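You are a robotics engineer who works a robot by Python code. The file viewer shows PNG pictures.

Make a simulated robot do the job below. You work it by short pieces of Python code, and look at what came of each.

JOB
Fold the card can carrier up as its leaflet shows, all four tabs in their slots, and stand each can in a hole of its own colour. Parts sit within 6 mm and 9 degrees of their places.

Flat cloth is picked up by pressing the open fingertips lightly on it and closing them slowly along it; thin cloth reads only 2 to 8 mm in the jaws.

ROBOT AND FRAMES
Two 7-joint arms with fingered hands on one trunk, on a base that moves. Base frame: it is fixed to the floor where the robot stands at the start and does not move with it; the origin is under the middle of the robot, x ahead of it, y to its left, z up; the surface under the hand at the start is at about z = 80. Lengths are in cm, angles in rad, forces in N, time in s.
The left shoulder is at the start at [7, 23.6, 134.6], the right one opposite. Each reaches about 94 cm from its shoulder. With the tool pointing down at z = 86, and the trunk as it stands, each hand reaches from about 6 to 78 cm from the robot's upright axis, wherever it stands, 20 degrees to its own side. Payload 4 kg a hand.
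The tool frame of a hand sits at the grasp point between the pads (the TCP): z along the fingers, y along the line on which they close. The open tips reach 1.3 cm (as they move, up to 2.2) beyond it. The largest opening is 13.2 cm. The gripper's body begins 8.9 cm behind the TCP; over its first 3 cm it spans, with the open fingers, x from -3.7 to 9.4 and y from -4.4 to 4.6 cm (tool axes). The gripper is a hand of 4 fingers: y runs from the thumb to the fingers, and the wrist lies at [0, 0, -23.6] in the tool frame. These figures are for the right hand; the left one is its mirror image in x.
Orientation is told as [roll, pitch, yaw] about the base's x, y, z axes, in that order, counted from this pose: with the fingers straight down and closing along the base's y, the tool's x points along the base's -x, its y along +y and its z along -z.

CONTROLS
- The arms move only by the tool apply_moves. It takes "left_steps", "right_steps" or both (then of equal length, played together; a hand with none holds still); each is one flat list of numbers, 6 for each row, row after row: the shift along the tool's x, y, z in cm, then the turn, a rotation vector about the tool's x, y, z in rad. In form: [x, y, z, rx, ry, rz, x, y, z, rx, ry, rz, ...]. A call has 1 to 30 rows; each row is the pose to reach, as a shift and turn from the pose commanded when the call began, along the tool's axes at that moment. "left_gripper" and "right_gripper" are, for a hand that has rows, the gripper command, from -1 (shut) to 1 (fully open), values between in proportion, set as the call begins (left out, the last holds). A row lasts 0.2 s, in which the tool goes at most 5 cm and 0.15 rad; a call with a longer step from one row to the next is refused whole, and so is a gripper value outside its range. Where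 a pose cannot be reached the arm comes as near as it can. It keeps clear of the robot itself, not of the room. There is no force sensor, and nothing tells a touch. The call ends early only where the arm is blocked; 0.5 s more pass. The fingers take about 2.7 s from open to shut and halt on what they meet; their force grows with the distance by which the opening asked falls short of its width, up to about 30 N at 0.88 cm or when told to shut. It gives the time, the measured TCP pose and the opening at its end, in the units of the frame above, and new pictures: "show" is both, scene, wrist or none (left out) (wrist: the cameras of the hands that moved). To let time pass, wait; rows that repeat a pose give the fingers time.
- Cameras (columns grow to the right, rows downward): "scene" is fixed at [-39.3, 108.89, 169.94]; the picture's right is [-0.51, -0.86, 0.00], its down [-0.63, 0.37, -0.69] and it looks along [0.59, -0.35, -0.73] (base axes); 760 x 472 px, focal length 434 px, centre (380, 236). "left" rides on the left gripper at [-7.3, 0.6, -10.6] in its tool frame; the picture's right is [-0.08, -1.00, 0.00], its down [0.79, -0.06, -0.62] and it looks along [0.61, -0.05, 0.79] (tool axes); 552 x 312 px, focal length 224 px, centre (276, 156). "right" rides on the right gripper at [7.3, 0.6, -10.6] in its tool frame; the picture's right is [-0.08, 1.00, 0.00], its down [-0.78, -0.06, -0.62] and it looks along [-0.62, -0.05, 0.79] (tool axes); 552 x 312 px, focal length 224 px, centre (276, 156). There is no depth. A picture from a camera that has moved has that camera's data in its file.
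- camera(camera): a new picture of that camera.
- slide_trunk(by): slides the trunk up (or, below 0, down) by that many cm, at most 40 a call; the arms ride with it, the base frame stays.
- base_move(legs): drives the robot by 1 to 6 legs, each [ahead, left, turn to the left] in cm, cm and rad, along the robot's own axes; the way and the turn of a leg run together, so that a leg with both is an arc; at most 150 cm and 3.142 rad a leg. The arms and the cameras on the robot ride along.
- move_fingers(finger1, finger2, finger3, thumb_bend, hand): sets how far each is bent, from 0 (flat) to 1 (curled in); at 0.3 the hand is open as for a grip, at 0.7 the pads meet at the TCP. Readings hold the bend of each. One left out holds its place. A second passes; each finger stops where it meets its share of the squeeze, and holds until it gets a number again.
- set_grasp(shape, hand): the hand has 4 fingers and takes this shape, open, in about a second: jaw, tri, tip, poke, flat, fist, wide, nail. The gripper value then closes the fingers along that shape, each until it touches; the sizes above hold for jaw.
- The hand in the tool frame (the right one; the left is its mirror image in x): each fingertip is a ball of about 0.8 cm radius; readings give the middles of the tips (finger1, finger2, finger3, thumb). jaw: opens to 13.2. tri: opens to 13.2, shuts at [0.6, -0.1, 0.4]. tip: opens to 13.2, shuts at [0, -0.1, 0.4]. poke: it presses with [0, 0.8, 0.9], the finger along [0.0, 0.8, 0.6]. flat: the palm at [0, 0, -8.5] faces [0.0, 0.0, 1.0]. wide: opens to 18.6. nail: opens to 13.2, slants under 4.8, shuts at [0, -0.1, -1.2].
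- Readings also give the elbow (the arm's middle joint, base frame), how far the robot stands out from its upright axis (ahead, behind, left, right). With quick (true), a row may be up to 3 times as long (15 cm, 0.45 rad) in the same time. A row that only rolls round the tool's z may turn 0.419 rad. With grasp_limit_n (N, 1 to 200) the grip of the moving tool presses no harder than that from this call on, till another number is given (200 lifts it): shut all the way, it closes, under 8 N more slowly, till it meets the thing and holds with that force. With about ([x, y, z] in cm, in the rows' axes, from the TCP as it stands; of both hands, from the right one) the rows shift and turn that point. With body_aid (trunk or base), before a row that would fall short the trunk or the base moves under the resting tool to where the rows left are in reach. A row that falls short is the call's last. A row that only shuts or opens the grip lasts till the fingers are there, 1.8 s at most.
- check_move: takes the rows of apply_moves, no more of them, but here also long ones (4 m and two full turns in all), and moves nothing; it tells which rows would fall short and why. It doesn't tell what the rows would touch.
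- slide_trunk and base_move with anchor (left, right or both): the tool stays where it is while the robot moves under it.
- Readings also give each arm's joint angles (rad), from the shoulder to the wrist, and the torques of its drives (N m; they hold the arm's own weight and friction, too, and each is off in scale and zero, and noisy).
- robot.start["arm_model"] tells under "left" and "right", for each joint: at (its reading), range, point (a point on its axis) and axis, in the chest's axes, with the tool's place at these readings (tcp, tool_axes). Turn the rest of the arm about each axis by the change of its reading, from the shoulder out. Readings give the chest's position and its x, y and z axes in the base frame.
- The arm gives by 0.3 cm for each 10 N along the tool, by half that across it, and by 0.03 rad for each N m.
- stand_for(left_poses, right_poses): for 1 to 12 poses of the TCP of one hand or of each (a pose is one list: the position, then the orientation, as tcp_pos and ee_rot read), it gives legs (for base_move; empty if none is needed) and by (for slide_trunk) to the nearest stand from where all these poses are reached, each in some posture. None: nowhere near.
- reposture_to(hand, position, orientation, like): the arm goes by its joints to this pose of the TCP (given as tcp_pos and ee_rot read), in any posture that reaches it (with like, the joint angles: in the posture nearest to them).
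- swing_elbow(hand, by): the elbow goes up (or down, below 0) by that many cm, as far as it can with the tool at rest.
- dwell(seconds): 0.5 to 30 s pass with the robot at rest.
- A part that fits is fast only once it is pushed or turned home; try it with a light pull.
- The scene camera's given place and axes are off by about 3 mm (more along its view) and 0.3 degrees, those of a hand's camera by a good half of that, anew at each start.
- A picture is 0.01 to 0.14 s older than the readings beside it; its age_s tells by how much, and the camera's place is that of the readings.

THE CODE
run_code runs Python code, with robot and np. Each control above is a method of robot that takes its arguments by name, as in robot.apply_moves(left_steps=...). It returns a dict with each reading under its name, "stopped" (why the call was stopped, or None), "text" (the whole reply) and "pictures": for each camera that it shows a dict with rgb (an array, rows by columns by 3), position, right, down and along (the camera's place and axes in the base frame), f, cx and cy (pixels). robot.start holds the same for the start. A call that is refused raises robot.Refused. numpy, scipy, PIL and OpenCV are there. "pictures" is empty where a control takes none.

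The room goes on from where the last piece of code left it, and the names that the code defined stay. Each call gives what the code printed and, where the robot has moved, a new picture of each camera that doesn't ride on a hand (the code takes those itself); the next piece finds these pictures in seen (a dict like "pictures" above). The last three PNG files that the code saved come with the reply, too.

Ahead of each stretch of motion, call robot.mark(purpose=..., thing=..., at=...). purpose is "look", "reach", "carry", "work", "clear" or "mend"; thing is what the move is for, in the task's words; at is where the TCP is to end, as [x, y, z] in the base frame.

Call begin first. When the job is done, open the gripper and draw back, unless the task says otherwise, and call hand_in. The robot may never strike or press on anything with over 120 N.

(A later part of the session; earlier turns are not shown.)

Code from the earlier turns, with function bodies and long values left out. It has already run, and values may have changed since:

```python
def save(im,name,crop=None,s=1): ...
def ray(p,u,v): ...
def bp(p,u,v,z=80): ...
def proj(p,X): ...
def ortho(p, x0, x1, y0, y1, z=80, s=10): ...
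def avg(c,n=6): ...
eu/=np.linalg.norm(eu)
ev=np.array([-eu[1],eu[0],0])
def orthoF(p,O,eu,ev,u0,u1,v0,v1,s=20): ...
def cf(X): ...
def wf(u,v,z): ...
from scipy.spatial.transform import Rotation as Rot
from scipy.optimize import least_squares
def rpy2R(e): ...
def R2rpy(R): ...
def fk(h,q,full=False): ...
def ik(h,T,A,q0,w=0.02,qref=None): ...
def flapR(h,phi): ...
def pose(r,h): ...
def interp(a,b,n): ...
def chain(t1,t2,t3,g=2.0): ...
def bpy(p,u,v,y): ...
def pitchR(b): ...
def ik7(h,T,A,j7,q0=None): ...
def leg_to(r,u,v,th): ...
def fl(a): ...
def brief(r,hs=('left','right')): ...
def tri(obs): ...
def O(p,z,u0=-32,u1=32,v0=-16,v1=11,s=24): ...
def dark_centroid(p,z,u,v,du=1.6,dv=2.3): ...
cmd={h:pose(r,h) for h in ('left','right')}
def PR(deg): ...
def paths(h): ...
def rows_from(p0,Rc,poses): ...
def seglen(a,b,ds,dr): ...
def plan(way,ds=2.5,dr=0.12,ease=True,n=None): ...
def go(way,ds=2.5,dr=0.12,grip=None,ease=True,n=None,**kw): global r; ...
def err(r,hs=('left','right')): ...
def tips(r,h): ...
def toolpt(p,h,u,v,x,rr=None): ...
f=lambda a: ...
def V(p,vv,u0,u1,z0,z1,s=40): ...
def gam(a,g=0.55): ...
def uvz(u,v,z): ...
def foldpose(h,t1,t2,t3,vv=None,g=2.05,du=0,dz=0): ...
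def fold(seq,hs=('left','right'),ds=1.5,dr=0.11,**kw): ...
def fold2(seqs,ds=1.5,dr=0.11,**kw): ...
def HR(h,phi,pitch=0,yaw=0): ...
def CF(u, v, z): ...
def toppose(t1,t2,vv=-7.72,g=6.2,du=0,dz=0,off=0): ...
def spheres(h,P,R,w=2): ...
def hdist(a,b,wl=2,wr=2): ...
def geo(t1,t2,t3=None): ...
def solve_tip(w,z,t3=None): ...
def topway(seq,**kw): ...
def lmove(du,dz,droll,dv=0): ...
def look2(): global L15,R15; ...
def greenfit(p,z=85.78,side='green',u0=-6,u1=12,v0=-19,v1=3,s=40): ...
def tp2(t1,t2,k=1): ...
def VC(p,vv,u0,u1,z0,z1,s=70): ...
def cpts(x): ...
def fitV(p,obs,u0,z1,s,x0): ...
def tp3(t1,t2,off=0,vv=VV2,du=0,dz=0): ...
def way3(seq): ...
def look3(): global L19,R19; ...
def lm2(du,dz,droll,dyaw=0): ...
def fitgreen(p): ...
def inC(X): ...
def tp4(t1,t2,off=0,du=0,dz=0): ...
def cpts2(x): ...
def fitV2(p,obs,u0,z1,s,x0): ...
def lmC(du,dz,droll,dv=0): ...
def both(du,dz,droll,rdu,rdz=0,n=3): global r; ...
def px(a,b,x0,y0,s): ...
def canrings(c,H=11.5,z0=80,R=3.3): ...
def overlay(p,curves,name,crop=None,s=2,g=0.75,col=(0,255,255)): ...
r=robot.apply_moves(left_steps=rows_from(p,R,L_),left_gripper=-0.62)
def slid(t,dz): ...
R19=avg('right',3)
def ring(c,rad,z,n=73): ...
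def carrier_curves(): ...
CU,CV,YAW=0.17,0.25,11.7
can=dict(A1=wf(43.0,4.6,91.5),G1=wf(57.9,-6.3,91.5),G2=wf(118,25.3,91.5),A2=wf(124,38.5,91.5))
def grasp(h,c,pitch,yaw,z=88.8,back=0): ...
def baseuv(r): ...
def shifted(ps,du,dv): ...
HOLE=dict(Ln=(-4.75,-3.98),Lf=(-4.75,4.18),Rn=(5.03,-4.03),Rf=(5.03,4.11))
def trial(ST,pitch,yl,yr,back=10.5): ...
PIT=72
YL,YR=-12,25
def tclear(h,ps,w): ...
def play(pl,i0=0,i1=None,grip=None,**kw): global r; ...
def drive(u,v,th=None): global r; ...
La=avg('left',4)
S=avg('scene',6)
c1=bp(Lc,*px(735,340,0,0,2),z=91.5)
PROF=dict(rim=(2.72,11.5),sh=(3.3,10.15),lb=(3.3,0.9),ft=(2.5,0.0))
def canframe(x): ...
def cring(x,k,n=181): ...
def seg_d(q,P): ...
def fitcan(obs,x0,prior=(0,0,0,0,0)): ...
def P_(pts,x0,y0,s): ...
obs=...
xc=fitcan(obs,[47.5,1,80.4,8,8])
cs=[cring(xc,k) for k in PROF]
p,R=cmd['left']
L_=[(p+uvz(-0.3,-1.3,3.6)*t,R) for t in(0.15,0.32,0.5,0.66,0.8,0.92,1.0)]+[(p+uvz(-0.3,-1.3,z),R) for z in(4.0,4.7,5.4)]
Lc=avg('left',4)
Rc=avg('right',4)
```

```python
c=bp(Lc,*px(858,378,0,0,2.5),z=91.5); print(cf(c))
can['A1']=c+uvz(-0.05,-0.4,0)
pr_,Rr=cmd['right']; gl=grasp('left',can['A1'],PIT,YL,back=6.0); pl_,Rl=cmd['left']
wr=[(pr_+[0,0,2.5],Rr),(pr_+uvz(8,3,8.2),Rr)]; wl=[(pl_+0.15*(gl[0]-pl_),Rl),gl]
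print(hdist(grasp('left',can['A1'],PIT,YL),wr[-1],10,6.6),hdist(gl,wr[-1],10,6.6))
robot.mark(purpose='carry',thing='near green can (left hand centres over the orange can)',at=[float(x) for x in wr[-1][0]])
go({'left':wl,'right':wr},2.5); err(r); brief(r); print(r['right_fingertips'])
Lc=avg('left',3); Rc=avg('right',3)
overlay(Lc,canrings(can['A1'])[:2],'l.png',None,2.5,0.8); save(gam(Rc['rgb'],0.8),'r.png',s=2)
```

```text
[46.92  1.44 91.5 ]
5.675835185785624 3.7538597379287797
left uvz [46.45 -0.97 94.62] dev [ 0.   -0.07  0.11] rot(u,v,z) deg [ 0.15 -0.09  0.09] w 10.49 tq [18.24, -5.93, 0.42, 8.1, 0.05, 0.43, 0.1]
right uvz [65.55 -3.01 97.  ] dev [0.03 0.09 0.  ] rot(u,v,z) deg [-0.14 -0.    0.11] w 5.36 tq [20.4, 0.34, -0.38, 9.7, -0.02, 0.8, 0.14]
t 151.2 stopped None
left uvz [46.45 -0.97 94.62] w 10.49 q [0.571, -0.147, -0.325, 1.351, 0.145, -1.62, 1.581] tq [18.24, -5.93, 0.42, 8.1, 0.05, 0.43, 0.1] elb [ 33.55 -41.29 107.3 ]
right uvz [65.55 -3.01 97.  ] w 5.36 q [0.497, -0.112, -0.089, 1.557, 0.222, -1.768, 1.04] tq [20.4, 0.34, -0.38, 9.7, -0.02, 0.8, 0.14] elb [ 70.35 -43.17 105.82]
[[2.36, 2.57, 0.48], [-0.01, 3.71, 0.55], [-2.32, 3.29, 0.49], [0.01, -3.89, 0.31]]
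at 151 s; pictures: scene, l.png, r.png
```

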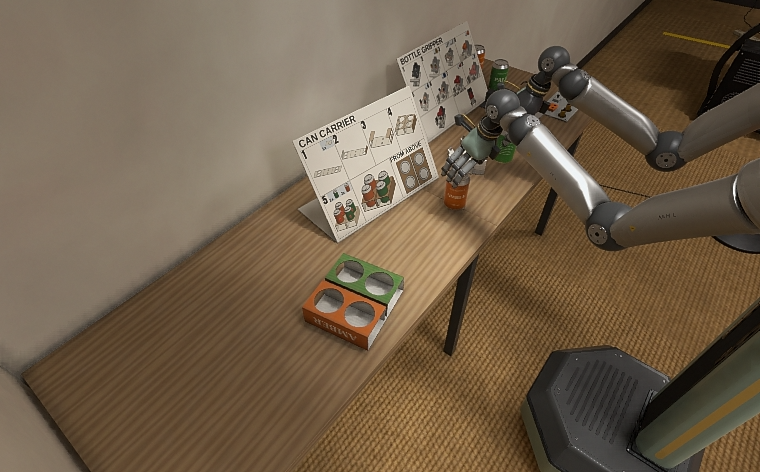

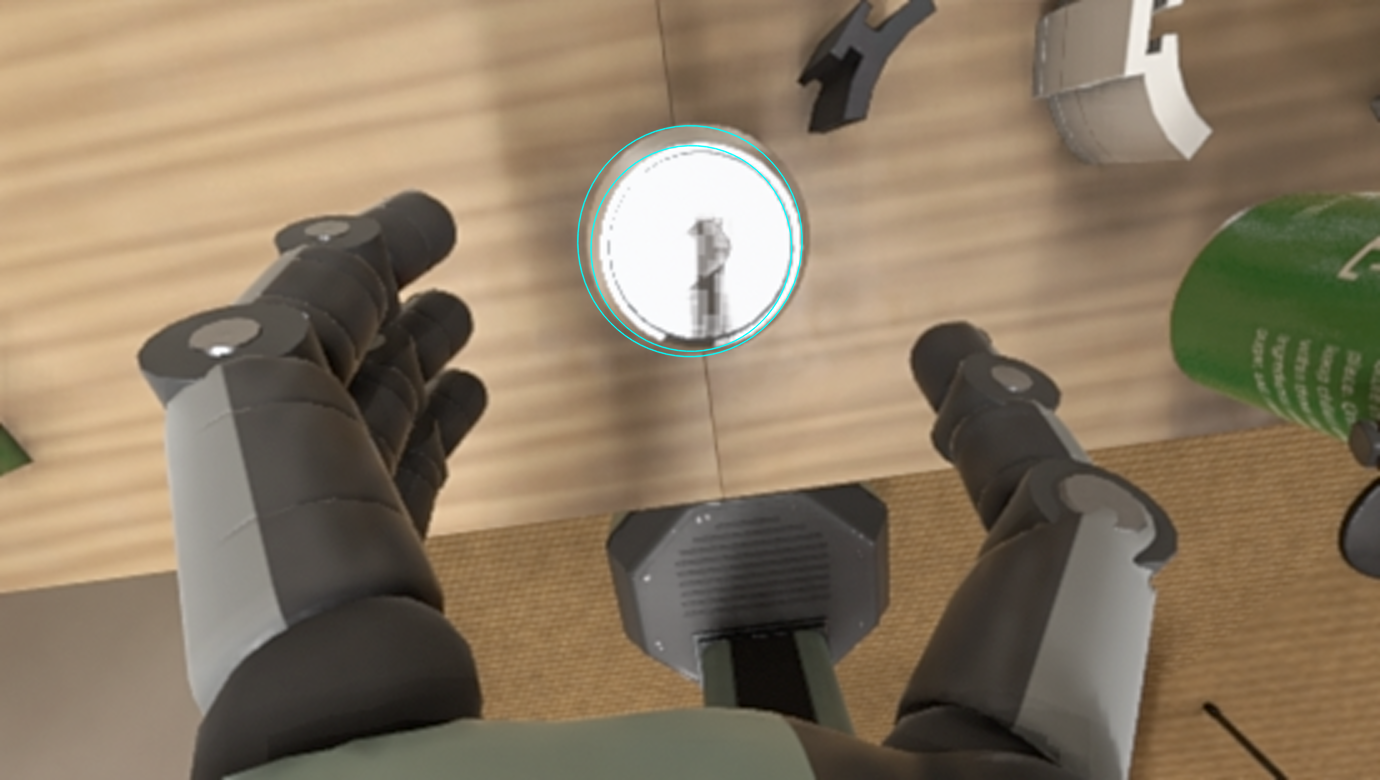

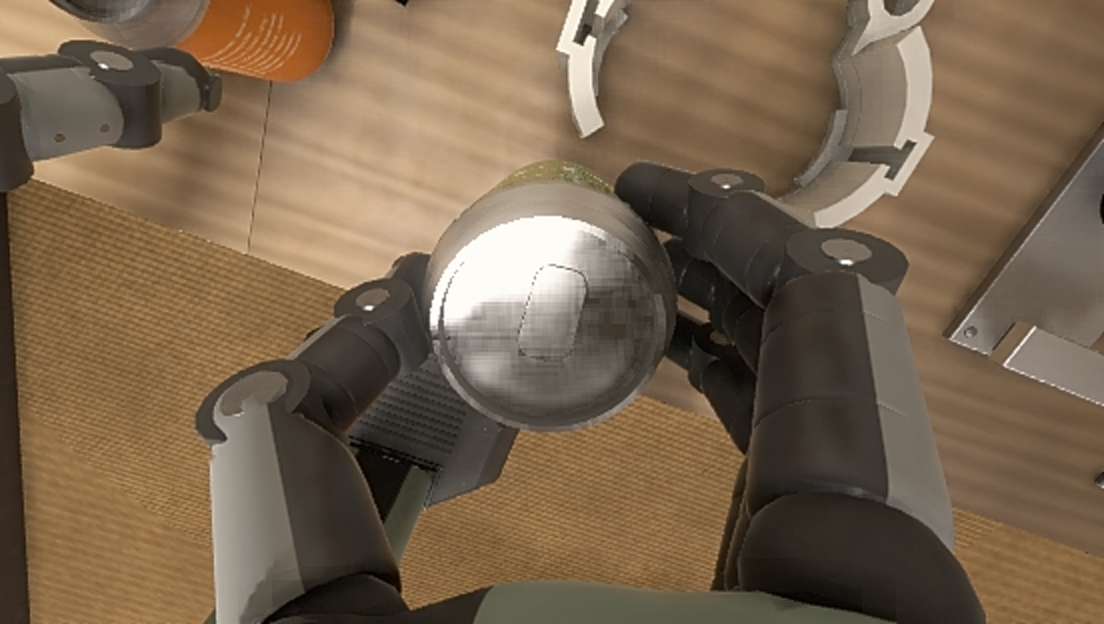

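```python
c=bp(Lc,*px(700,245,0,0,2.5),z=91.5); print(cf(c)); can['A1']=c+uvz(0,-0.25,0)
gl=grasp('left',can['A1'],PIT,YL)
robot.mark(purpose='reach',thing='near orange can',at=[float(x) for x in gl[0]])
go({'left':[gl]},2.0); err(r,('left',))
dev=np.linalg.norm(pose(r,'left')[0]-gl[0])
Lc=avg('left',2); overlay(Lc,canrings(can['A1'])[:2],'l0.png',None,2,0.8)
if dev<0.5:
    play({'left':[gl]},grip={'left':-1},grasp_limit_n=25); err(r,('left',)); print(r['left_fingertips'])
Lc=avg('left',3); Rc=avg('right',3)
overlay(Lc,canrings(can['A1'])[:2],'l.png',None,2,0.8); save(gam(Rc['rgb'],0.8),'r.png',s=2)
```

```text
[47.13  1.25 91.5 ]
left uvz [47.04  0.89 88.94] dev [-0.07  0.03  0.14] rot(u,v,z) deg [ 0.15 -0.09 -0.03] w 10.49 tq [18.09, -5.59, 0.0, 8.72, 0.03, 0.38, 0.07]
left uvz [47.05  1.03 89.02] dev [-0.06  0.16  0.22] rot(u,v,z) deg [ 0.05 -0.01 -0.01] w 5.47 tq [19.02, -5.8, -0.43, 8.76, 0.11, 0.42, 0.14]
[[-2.33, 3.06, 0.43], [0.08, 3.88, 0.55], [2.27, 3.31, 0.46], [0.0, -3.83, 0.32]]
at 156 s; pictures: scene, l0.png, l.png, r.png
```

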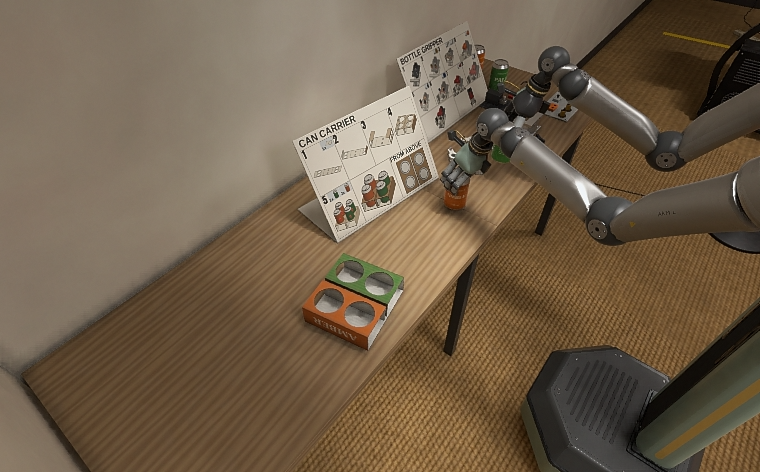

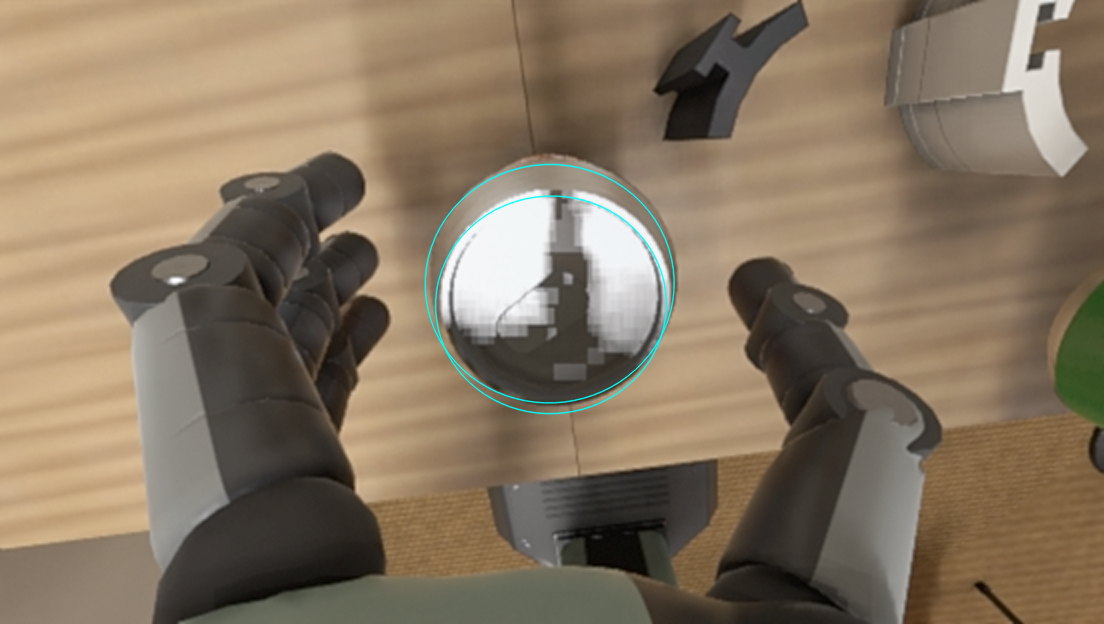

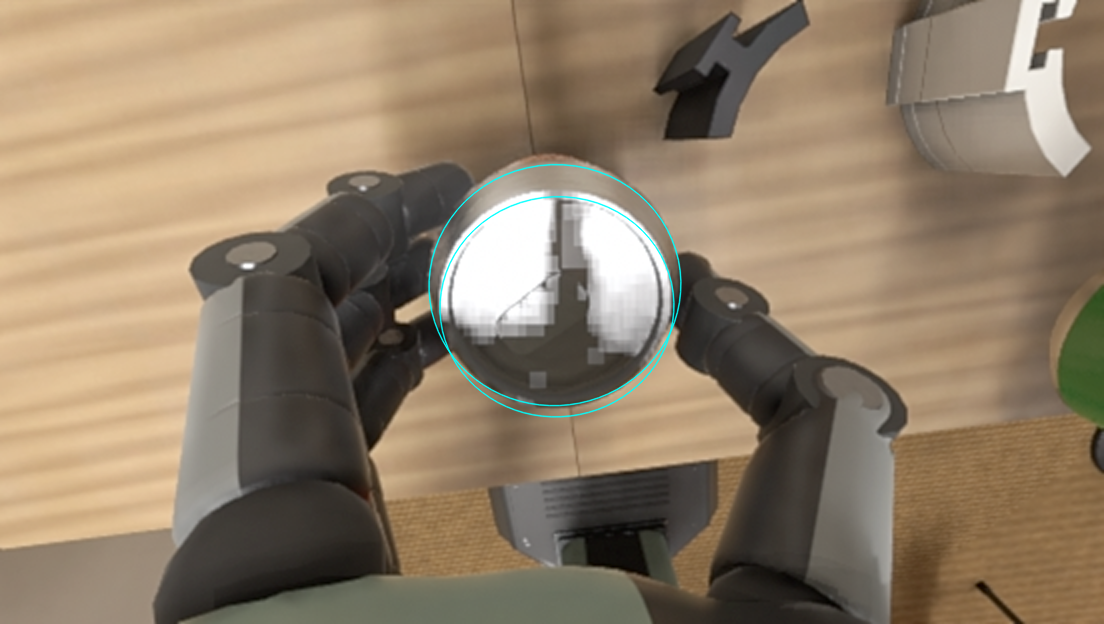

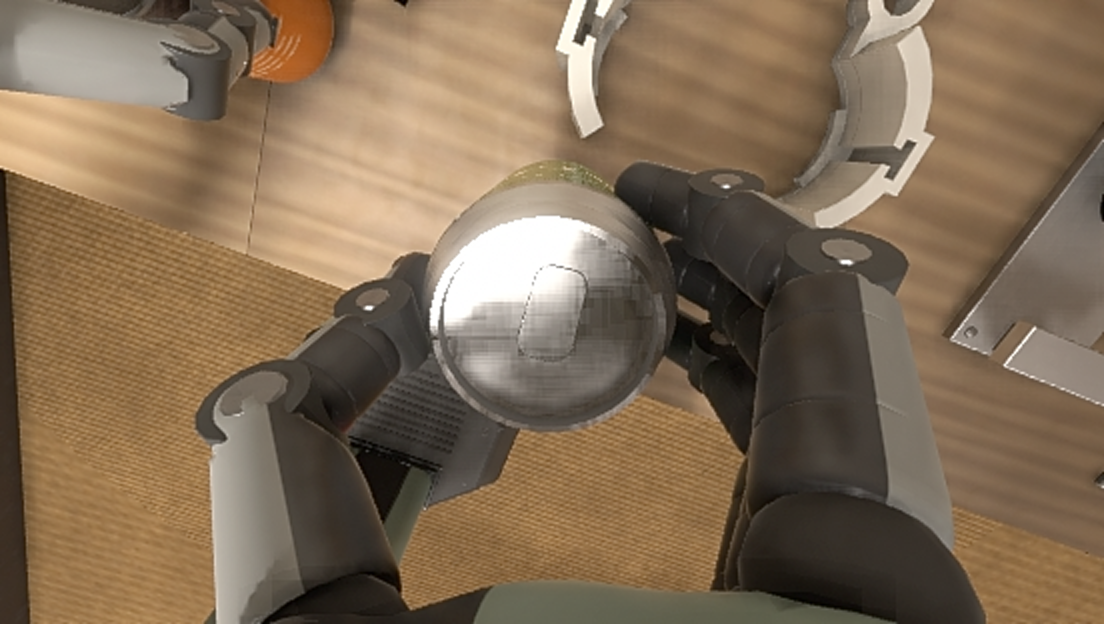

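```python
inh={}
def set_inhand(h,x,rr=None):
    p,R=pose(rr or r,h); B,Rm=canframe(x); inh[h]=(R.T@(B-p),R.T@Rm[:,2]); print(h,'in hand',inh[h])
def can_of(h,ps=None):
    p,R=ps or pose(r,h); B=p+R@inh[h][0]; a=R@inh[h][1]
    return np.r_[cf(B),np.degrees(np.arcsin(a@eu)),np.degrees(np.arcsin(a@ev))]
c=cf(bp(Lc,*px(556,297,0,0,2),z=91.5)); set_inhand('left',[c[0],c[1],80,0,0])
pl_,Rl=cmd['left']
robot.mark(purpose='carry',thing='near orange can and near green can',at=[float(x) for x in CF(*HOLE['Ln'],97.0)])
go({'left':[(pl_+[0,0,8.2],Rl)]},2.5); print(r['left_fingertips'])
d=cf(CF(*HOLE['Ln'],0))[:2]-can_of('left')[:2]; ST2=baseuv(r)[0]+d; print(ST2)
drive(*ST2,th=r['robot x, y, heading'][2]); brief(r)
Ld=avg('left',4); Rd=avg('right',4); S=avg('scene',4)
xl=can_of('left'); print(xl)
overlay(Ld,carrier_curves()+[cring(xl,k) for k in('rim','sh')],'l.png',None,2.5,0.8)
overlay(Rd,carrier_curves()+[cring(xl,k) for k in PROF],'r.png',None,2.5,0.8)
overlay(S,carrier_curves()+[cring(xl,k) for k in PROF],'s1.png',(290,200,470,370),6)
```

```text
left in hand (array([ 2.36, -0.03,  8.72]), array([-0.31, -0.  , -0.95]))
[[-2.33, 3.06, 0.43], [0.08, 3.88, 0.55], [2.3, 3.19, 0.53], [0.0, -3.83, 0.32]]
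[ -0.06 -74.98]
stopped None (array([  0.4 , -75.31]), 0.361)
t 160.8 stopped None
left uvz [-3.26 -5.27 97.06] w 5.47 q [0.646, -0.168, -0.318, 1.297, 0.173, -1.642, 1.557] tq [20.79, -6.1, 0.21, 9.62, 0.07, 0.73, 0.11] elb [-15.93 -45.43 109.24]
right uvz [15.08 -9.19 96.98] w 5.36 q [0.496, -0.112, -0.089, 1.559, 0.222, -1.768, 1.04] tq [20.73, -0.01, -0.09, 9.2, -0.06, 0.77, 0.14] elb [ 20.27 -49.21 105.79]
[-3.11 -4.84 88.04 -0.16  0.03]
at 161 s; pictures: scene, l.png, r.png, s1.png
```

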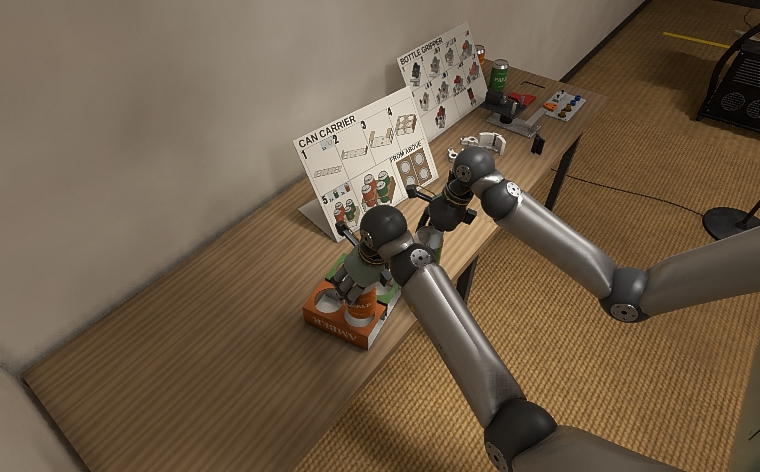

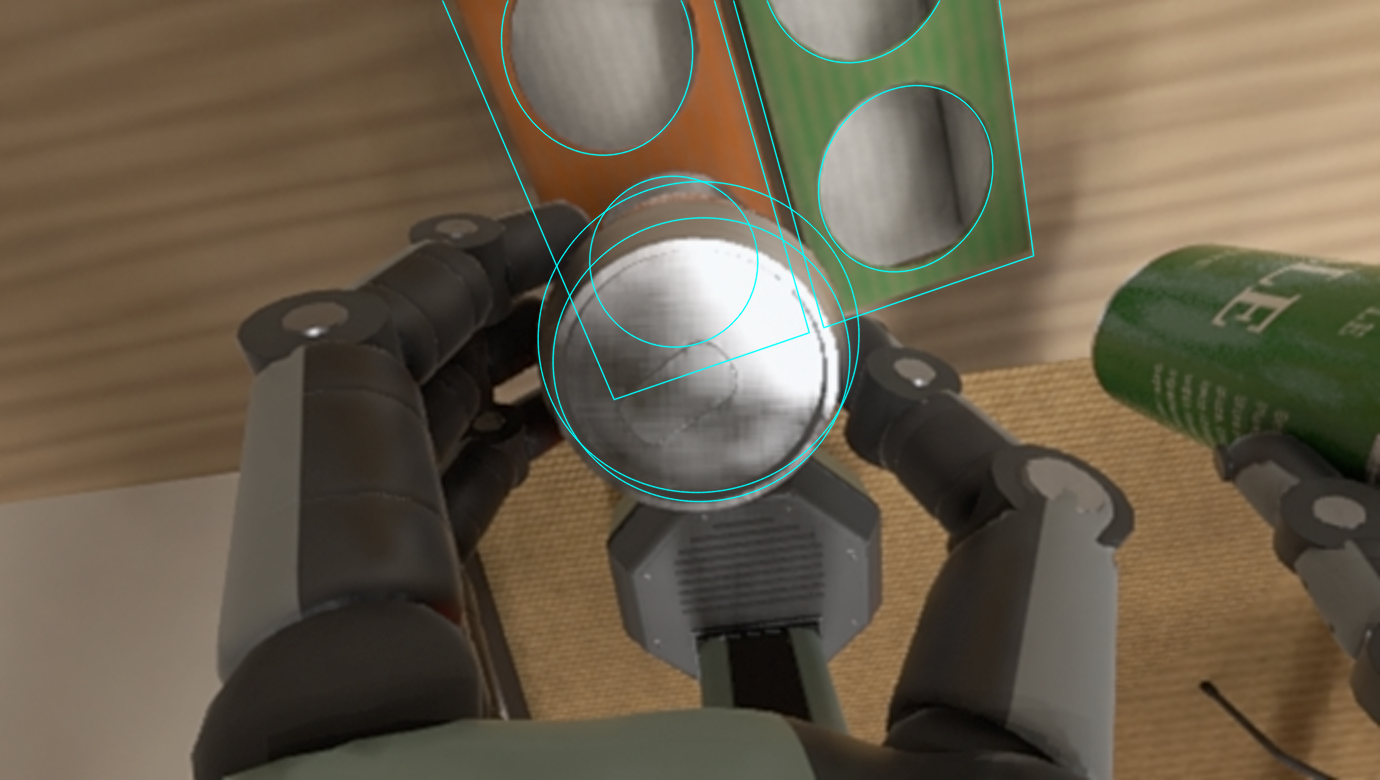

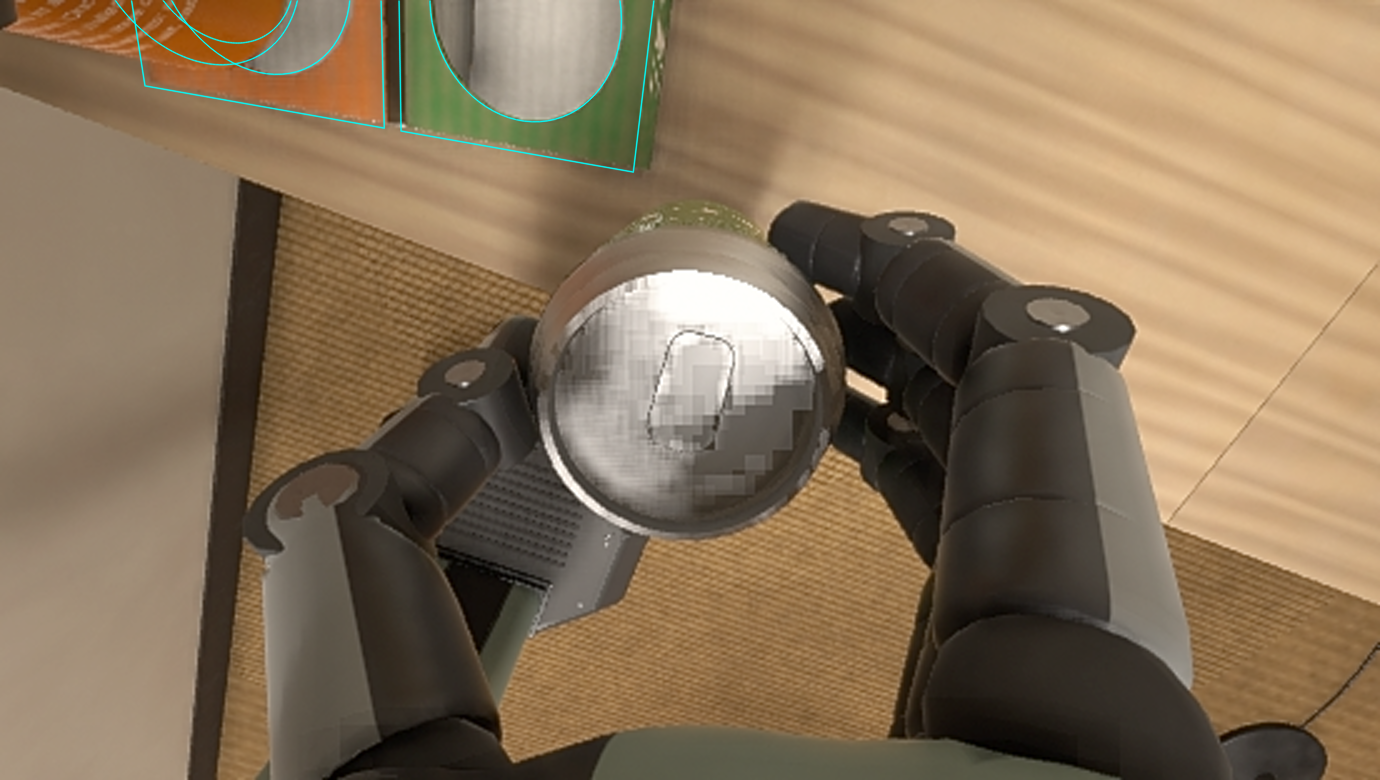

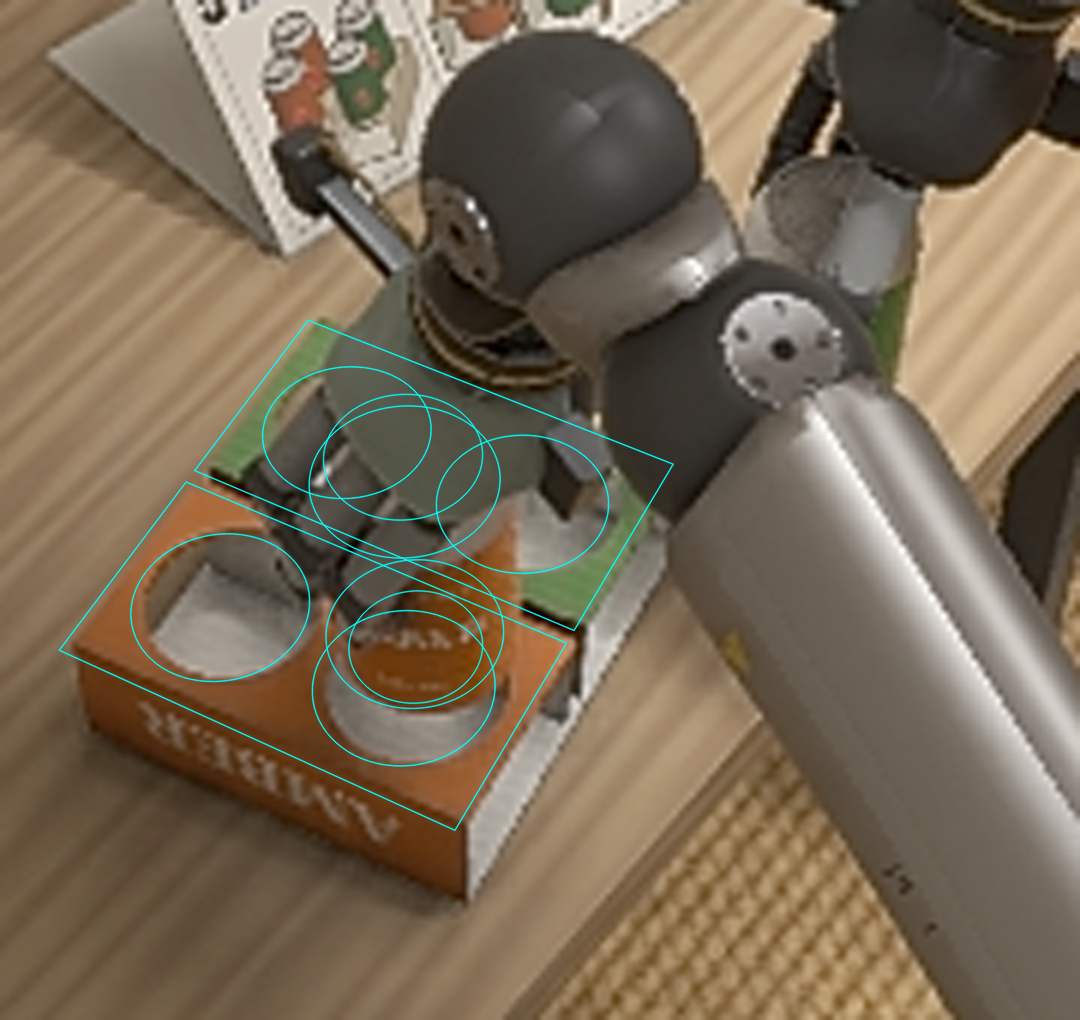

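```python
def fresh():
    global r
    q=robot.camera(camera='left'); 
    return q
q=fresh(); print([k for k in q if k!='text']); print(q['text'][:600])
for nm,pp,rr in[('Ld',Ld,r)]:
    p,R=pose(rr,'left'); print(R.T@(pp['position']-p), R.T@pp['along'])
    p,R=pose(rr,'right'); print(R.T@(Rd['position']-p), R.T@Rd['along'])
```

```text
['stopped', 'taken', 'pictures']
taken
[ -7.23   0.63 -10.54] [ 0.61 -0.05  0.79]
[  7.24   0.62 -10.65] [-0.62 -0.05  0.79]
at 161 s; pictures: none, as the robot has not moved
```

```python
from scipy.ndimage import map_coordinates
def chroma(p):
    a=p['rgb'].astype(float)+3; s=a.sum(2)
    return {'L':(a[...,0]-a[...,1])/s,'R':(a[...,1]-a[...,0])/s}
def model_pts():
    out=[]
    for k,(u,v) in HOLE.items():
        for a in np.linspace(0,2*np.pi,48,endpoint=False): out.append((k[0],u+3.47*np.cos(a),v+3.47*np.sin(a),np.cos(a),np.sin(a)))
    return out
def fitcarrier(p,x0=None,zfree=True,it=3,show=None):
    ch=chroma(p); x=np.array([CU,CV,YAW,85.78] if x0 is None else x0,float); M=model_pts()
    def W(x,u,v): a=np.radians(x[2]); return wf(x[0]+u*np.cos(a)-v*np.sin(a),x[1]+u*np.sin(a)+v*np.cos(a),x[3])
    for k in range(it):
        ob=[]
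        for c,u,v,nu,nv in M:
            ts=np.linspace(-0.5,0.5,21); q=proj(p,np.array([W(x,u+t*nu,v+t*nv) for t in ts]))
            if q.min()<1 or q[:,0].max()>p['rgb'].shape[1]-2 or q[:,1].max()>p['rgb'].shape[0]-2: continue
            g=map_coordinates(ch[c],[q[:,1],q[:,0]],order=1); lum=map_coordinates(p['rgb'].mean(2),[q[:,1],q[:,0]],order=1)
            hi,lo=g[-3:].mean(),g[:3].mean()
            if hi<(0.16 if c=='L' else 0.03) or hi-lo<(0.1 if c=='L' else 0.05) or lum[:3].mean()<60: continue
            m=lo+0.6*(hi-lo); i=np.where(g<m)[0].max()
            if i>=20: continue
            t=i+(m-g[i])/(g[i+1]-g[i]); ob.append((u,v,nu,nv,np.interp(t,range(21),q[:,0]),np.interp(t,range(21),q[:,1])))
        def f(y):
            res=[]
            for u,v,nu,nv,a,b in ob:
                X=bp(p,a,b,y[3]); res.append((X-W(y,u,v))@(W(y,nu,nv)-W(y,0,0))-y[4])
            return np.r_[res,(y[3]-85.78)*(0.3 if zfree else 30),y[4]*0.5,(y[2]-YAW)*0.05]
        so=least_squares(f,np.r_[x,0],loss='soft_l1',f_scale=0.04); x=so.x[:4]
    print('carrier',np.round(so.x,2),'n',len(ob),'mad',round(np.median(abs(so.fun)),3))
    return x,{k:cf(W(x,*HOLE[k])) for k in HOLE}
for pp in(La,Ld,Rd,R19):
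    x_,hh=fitcarrier(pp); print(hh['Ln'],hh['Rn'])
def rimfit(p,pts,z0):
    def f(y): return [np.linalg.norm((bp(p,a,b,y[2])-wf(*y))[:2])-2.72 for a,b in pts]+[(y[2]-z0)*1.0]
    c=cf(bp(p,*np.mean(pts,0),z=z0)); so=least_squares(f,c); print('rim',np.round(so.x,2),np.round(so.fun,2)); return so.x
rimL=rimfit(Ld,P_([(696,238),(800,280),(839,374),(800,470),(696,511),(595,472),(553,374),(595,277)],0,0,2.5),99.65)
print(cf(Ld['position']))
```

```text
carrier [ 0.38  0.41 11.39 85.37  0.06] n 113 mad 0.029
[-3.49 -4.42 85.37] [ 6.1  -2.54 85.37]
carrier [ 0.35  0.38 11.52 85.31  0.07] n 104 mad 0.032
[-3.5  -4.47 85.31] [ 6.09 -2.57 85.31]
carrier [ 0.18  0.29 11.67 85.64  0.05] n 36 mad 0.019
[-3.66 -4.57 85.64] [ 5.93 -2.64 85.64]
carrier [ 0.11  0.28 11.51 85.58  0.08] n 102 mad 0.053
[-3.75 -4.57 85.58] [ 5.85 -2.67 85.58]
rim [-3.27 -5.11 99.53] [-0.04 -0.06 -0.08 -0.03 -0.06 -0.07 -0.07 -0.03 -0.12]
[ -3.17  -1.6  109.32]
at 161 s; pictures: none, as the robot has not moved
```

```python
p,R=cmd['left']; pm=pose(r,'left')[0]; zb=pm[2]-8.9   # bottom of the can now
d=uvz(-0.23,0.66,0)
robot.mark(purpose='carry',thing='near orange can into the near orange hole',at=[float(x) for x in p+d+[0,0,80.2-zb]])
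L_=[(p+0.7*d+[0,0,-0.7],R),(p+d+[0,0,86.5-zb],R),(p+d+[0,0,85.9-zb],R),(p+d+[0,0,85.3-zb],R),(p+d+[0,0,84.6-zb],R)]
play({'left':L_}); err(r,('left',)); print(r['left_fingertips'])
Le=avg('left',2); Re=avg('right',2); x_,hh=fitcarrier(Le)
dv=pose(r,'left')[0]-cmd['left'][0]
if abs(dv[2])<0.35:
    go({'left':[(p+d+[0,0,80.75-zb],R),(p+d+[0,0,80.1-zb],R)]},1.2); err(r,('left',)); print(r['left_fingertips'])
    Le=avg('left',2); Re=avg('right',2); x_,hh=fitcarrier(Le)
save(gam(Le['rgb'],0.8),'l.png',s=2); save(gam(Re['rgb'],0.8),'r.png',s=2)
```

```text
left uvz [-3.58 -4.63 93.55] dev [-0.08 -0.02  0.05] rot(u,v,z) deg [ 0.02  0.11 -0.08] w 5.47 tq [20.68, -5.96, -0.19, 10.23, 0.18, 0.72, 0.1]
[[-2.33, 3.06, 0.43], [0.08, 3.88, 0.55], [2.3, 3.19, 0.53], [0.0, -3.83, 0.32]]
carrier [ 0.38  0.41 11.59 85.41  0.06] n 93 mad 0.043
left uvz [-3.47 -4.4  89.27] dev [0.03 0.21 0.27] rot(u,v,z) deg [ 0.13  0.08 -0.08] w 5.47 tq [18.96, -5.75, -0.94, 9.16, 0.18, 0.39, 0.16]
[[-2.33, 3.06, 0.43], [0.08, 3.88, 0.55], [2.3, 3.19, 0.53], [0.0, -3.83, 0.32]]
carrier [ 0.4   0.23 11.58 85.51  0.06] n 79 mad 0.031
at 163 s; pictures: scene, l.png, r.png
```

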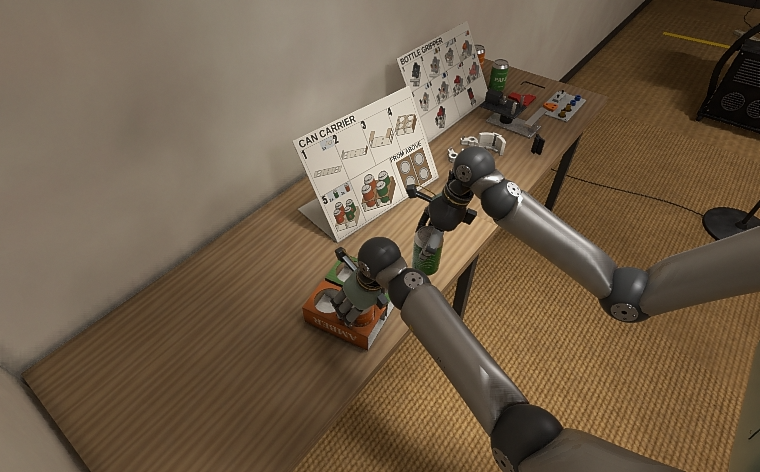

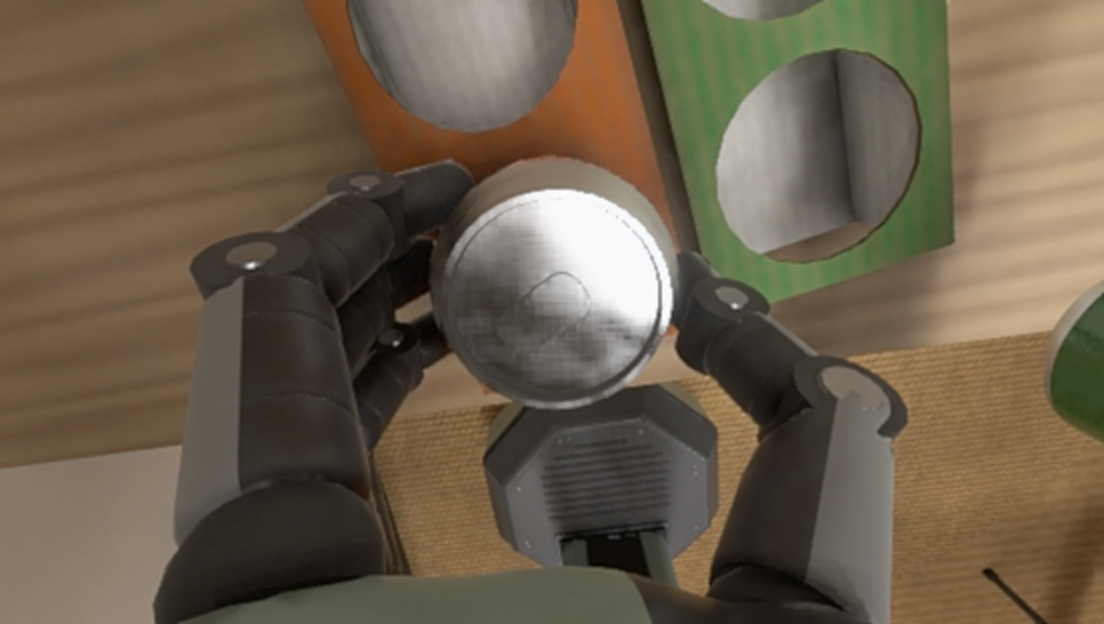

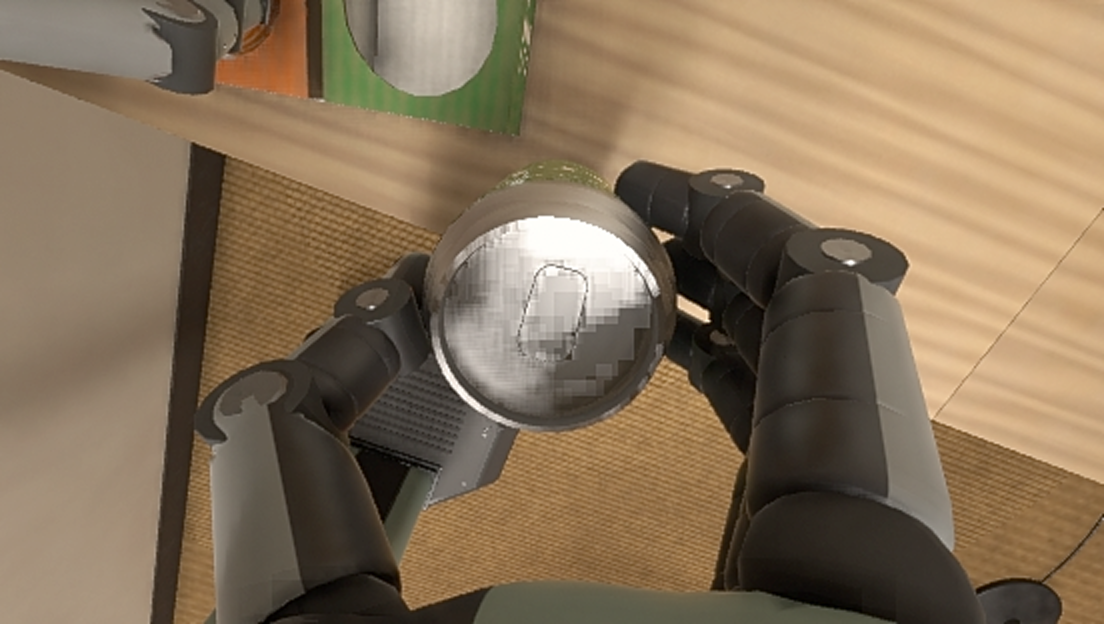

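```python
PROF['rim']=(2.68,11.5)
Lk=dict(Ld); Lk['position']=Ld['position']+uvz(-0.17,-0.09,0.33)
obs=[(Rd,'rim',P_([(688,270),(835,405),(690,539),(537,405),(790,308),(795,497),(580,497),(580,310)],0,0,2.5),1),
     (Rd,'sh',P_([(690,227),(845,370),(531,372)],0,0,2.5),0.5),(Rd,'lb',P_([(695,201)],0,0,2.5),0.5),
     (Lk,'side',P_([(1250,251),(1350,262),(1150,413),(1210,445)],0,0,2.5),1),
     (Lk,'lb',P_([(1098,350),(1112,305),(1160,259),(1110,386)],0,0,2.5),0.7)]
xg=fitcan(obs,[15,-9,88.2,0.5,-1.5])
cs=[cring(xg,k) for k in PROF]
overlay(Lk,cs,'l.png',(400,60,552,230),6,0.7); overlay(Rd,cs,'r.png',(180,50,380,240),5,0.8)
print(cf(Rd['position']),cf(pose(r,'right')[0]),cf(cmd['right'][0]))
```

```text
can [15.22 -9.46 88.4   0.13 -0.22] top [15.24 -9.5  99.9 ] tilt 0.3 lowest 88.39 rms 0.57
[ 14.12  -5.64 109.34] [15.19 -9.17 96.9 ] [15.08 -9.19 96.98]
at 163 s; pictures: l.png, r.png
```

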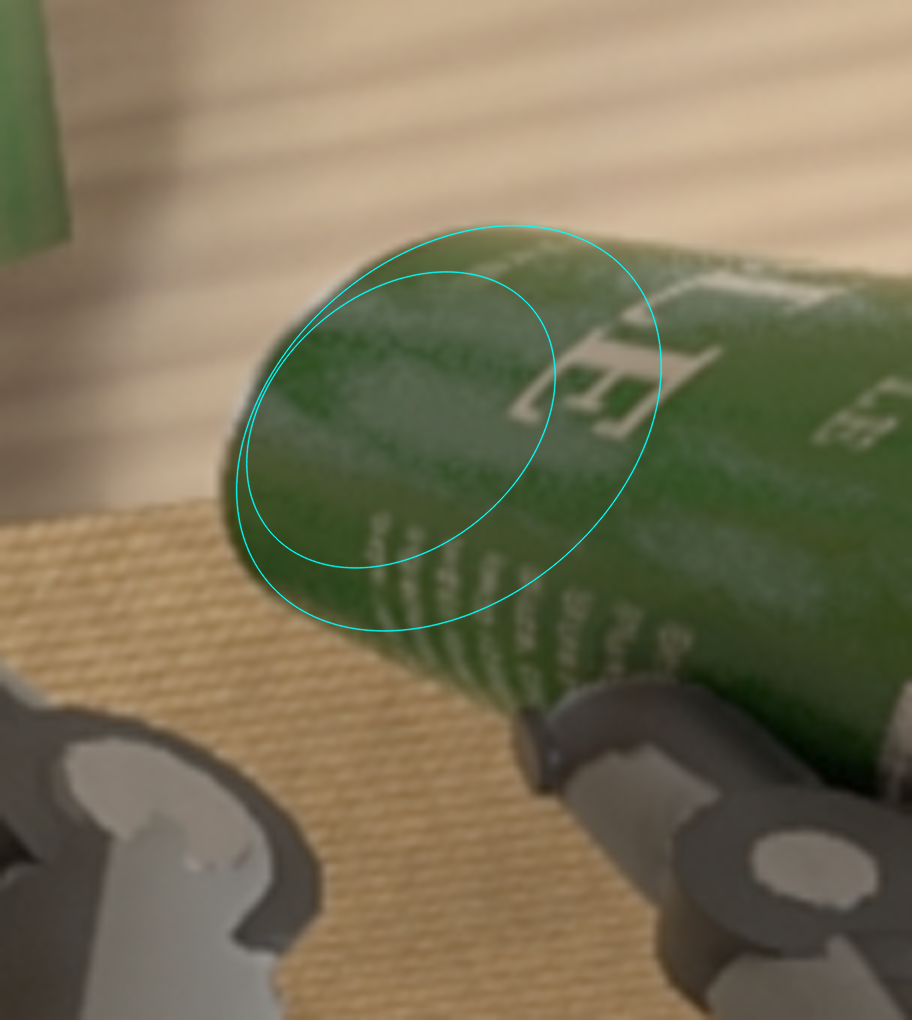

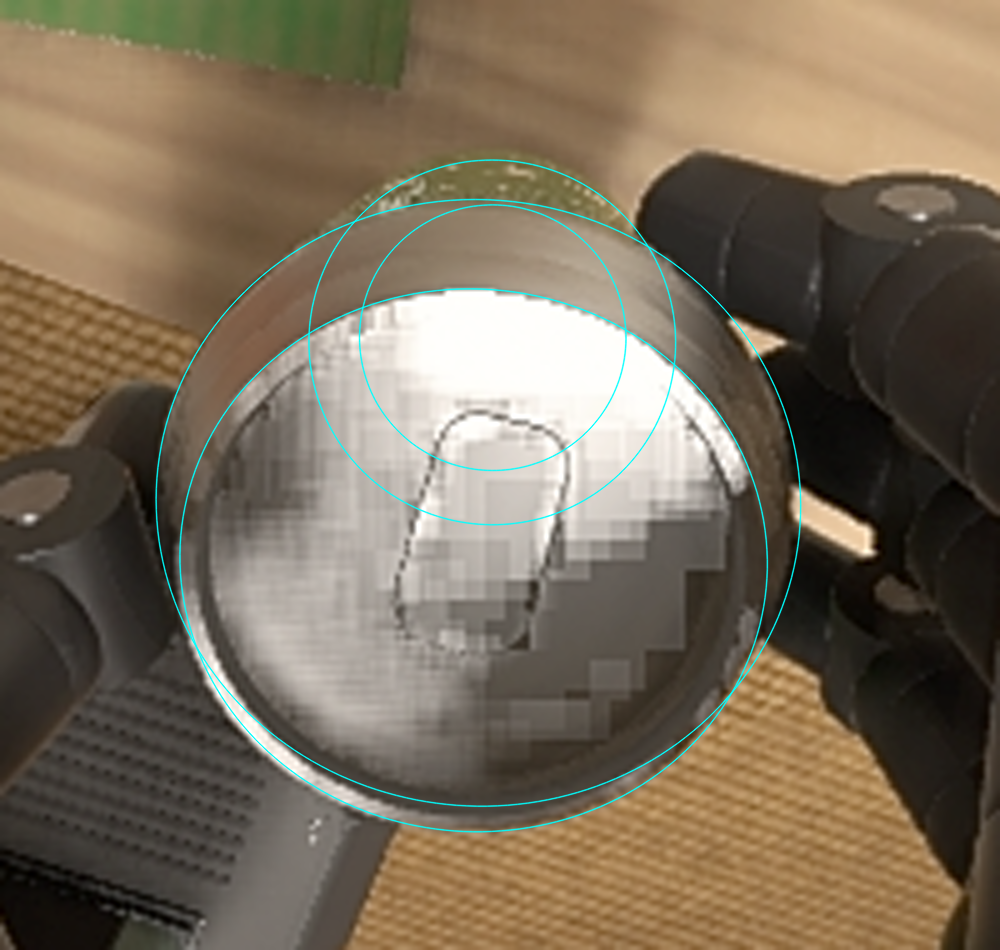

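```python
p,R=cmd['right']; B,Rm=canframe([15.22,-9.46,88.3,0.1,-0.3]); inh['right']=(R.T@(B-p),R.T@Rm[:,2]); print(inh['right'])
def place_pose(h,uv,zb,pitch,yaw):
    R=HR(h,90,pitch,yaw); a=R@inh[h][1]
    R=Rot.from_rotvec(np.cross(a,[0,0,1])).as_matrix()@R
    return (wf(uv[0],uv[1],zb)-R@inh[h][0],R)
bu,bv=baseuv(r)[0]
pl_,Rl=cmd['left']; pr_,Rr=cmd['right']
ltrav=(wf(bu-17,bv+60,101),HR('left',90,60,-10))
hov=place_pose('right',(5.93,-2.7),86.9,PIT,37)
wl=[(pl_-5.5*Rl[:,2],Rl),(pl_-8*Rl[:,2]+uvz(-5,-2,1),Rl),ltrav]
wr=[(pr_,Rr),(pr_+0.25*(hov[0]-pr_),Rr),hov]
pl=plan({'left':wl,'right':wr},3,0.12); print(len(pl['left']),[round(hdist(a,b,9,6.6),1) for a,b in zip(pl['left'],pl['right'])])
down=place_pose('right',(5.93,-2.7),80.1,PIT,37)
print(robot.check_move(left_steps=rows_from(pl_,Rl,pl['left']+[ltrav]),right_steps=rows_from(pr_,Rr,pl['right']+[down]))['text'].split('left fingertips')[0])
```

```text
(array([-2.95,  0.02,  8.17]), array([ 0.3 , -0.  , -0.95]))
9 [np.float64(5.6), np.float64(4.6), np.float64(4.3), np.float64(4.5), np.float64(5.6), np.float64(7.0), np.float64(9.1), np.float64(11.1), np.float64(12.3)]
every row is in reach
at 163 s; pictures: scene
```

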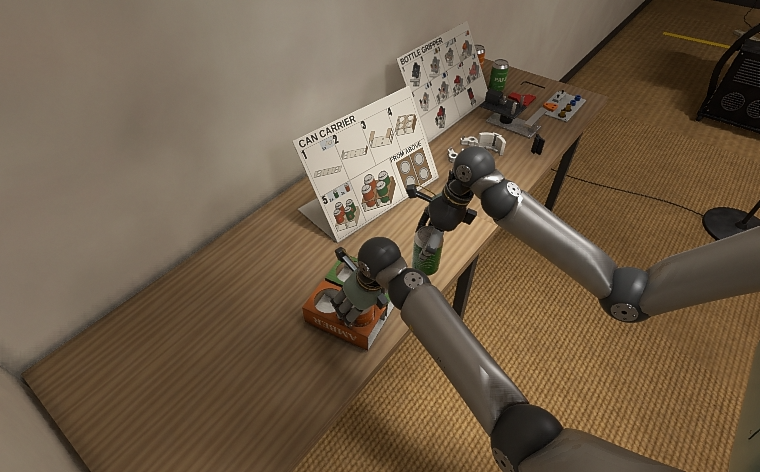

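```python
robot.mark(purpose='clear',thing='near orange can',at=[float(x) for x in ltrav[0]])
play({'left':[cmd['left']]},grip={'left':0.55}); print(r['left_grip_width'],r['left_fingertips'],r['time_s'])
if r['left_grip_width']>8:
    robot.mark(purpose='carry',thing='near green can to the near green hole',at=[float(x) for x in hov[0]])
    play(pl); err(r); brief(r); print(r['right_fingertips'])
Lf_=avg('left',3); Rf_=avg('right',3)
x_,hh=fitcarrier(Rf_); print(hh); print(fitcarrier(Lf_)[1])
xg=can_of('right'); print(xg)
overlay(Lf_,carrier_curves()+[cring(xg,k) for k in PROF],'l.png',None,2.5,0.8); overlay(Rf_,carrier_curves()+[cring(xg,k) for k in('rim','lb')],'r.png',None,2.5,0.8)
```

```text
10.26 [[-2.31, 5.94, 0.6], [-0.02, 6.03, 0.48], [2.24, 5.93, 0.6], [-0.03, -6.02, 0.32]] 165.3
left uvz [-16.55 -15.37 100.97] dev [ 0.05 -0.06 -0.03] rot(u,v,z) deg [-0.01  0.15  0.08] w 10.27 tq [11.86, -1.81, -0.56, 7.64, 0.11, 0.7, 0.19]
right uvz [ 5.65 -2.53 95.65] dev [-0.07 -0.11  0.07] rot(u,v,z) deg [0.14 0.06 0.09] w 5.36 tq [24.49, -2.15, -0.5, 9.96, -0.17, 0.69, 0.11]
t 168.1 stopped None
left uvz [-16.55 -15.37 100.97] w 10.27 q [0.239, -0.021, -0.138, 2.016, 0.154, -1.728, 1.396] tq [11.86, -1.81, -0.56, 7.64, 0.11, 0.7, 0.19] elb [-21.6  -56.72 101.41]
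right uvz [ 5.65 -2.53 95.65] w 5.36 q [0.733, -0.244, -0.07, 1.098, 0.148, -1.573, 0.969] tq [24.49, -2.15, -0.5, 9.96, -0.17, 0.69, 0.11] elb [ 15.36 -43.47 111.72]
[[2.36, 2.57, 0.48], [-0.01, 3.71, 0.55], [-2.32, 3.29, 0.49], [0.01, -3.89, 0.31]]
carrier [ 0.28  0.37 11.58 85.76  0.1 ] n 48 mad 0.022
{'Ln': array([-3.57, -4.48, 85.76]), 'Lf': array([-5.21,  3.51, 85.76]), 'Rn': array([ 6.02, -2.57, 85.76]), 'Rf': array([ 4.39,  5.41, 85.76])}
carrier [-0.05  0.34 10.37 85.81  0.01] n 15 mad 0.013
{'Ln': array([-4.  , -4.43, 85.81]), 'Lf': array([-5.47,  3.59, 85.81]), 'Rn': array([ 5.63, -2.72, 85.81]), 'Rf': array([ 4.16,  5.29, 85.81])}
[ 5.85 -2.78 86.97  0.06 -0.14]
at 168 s; pictures: scene, l.png, r.png
```

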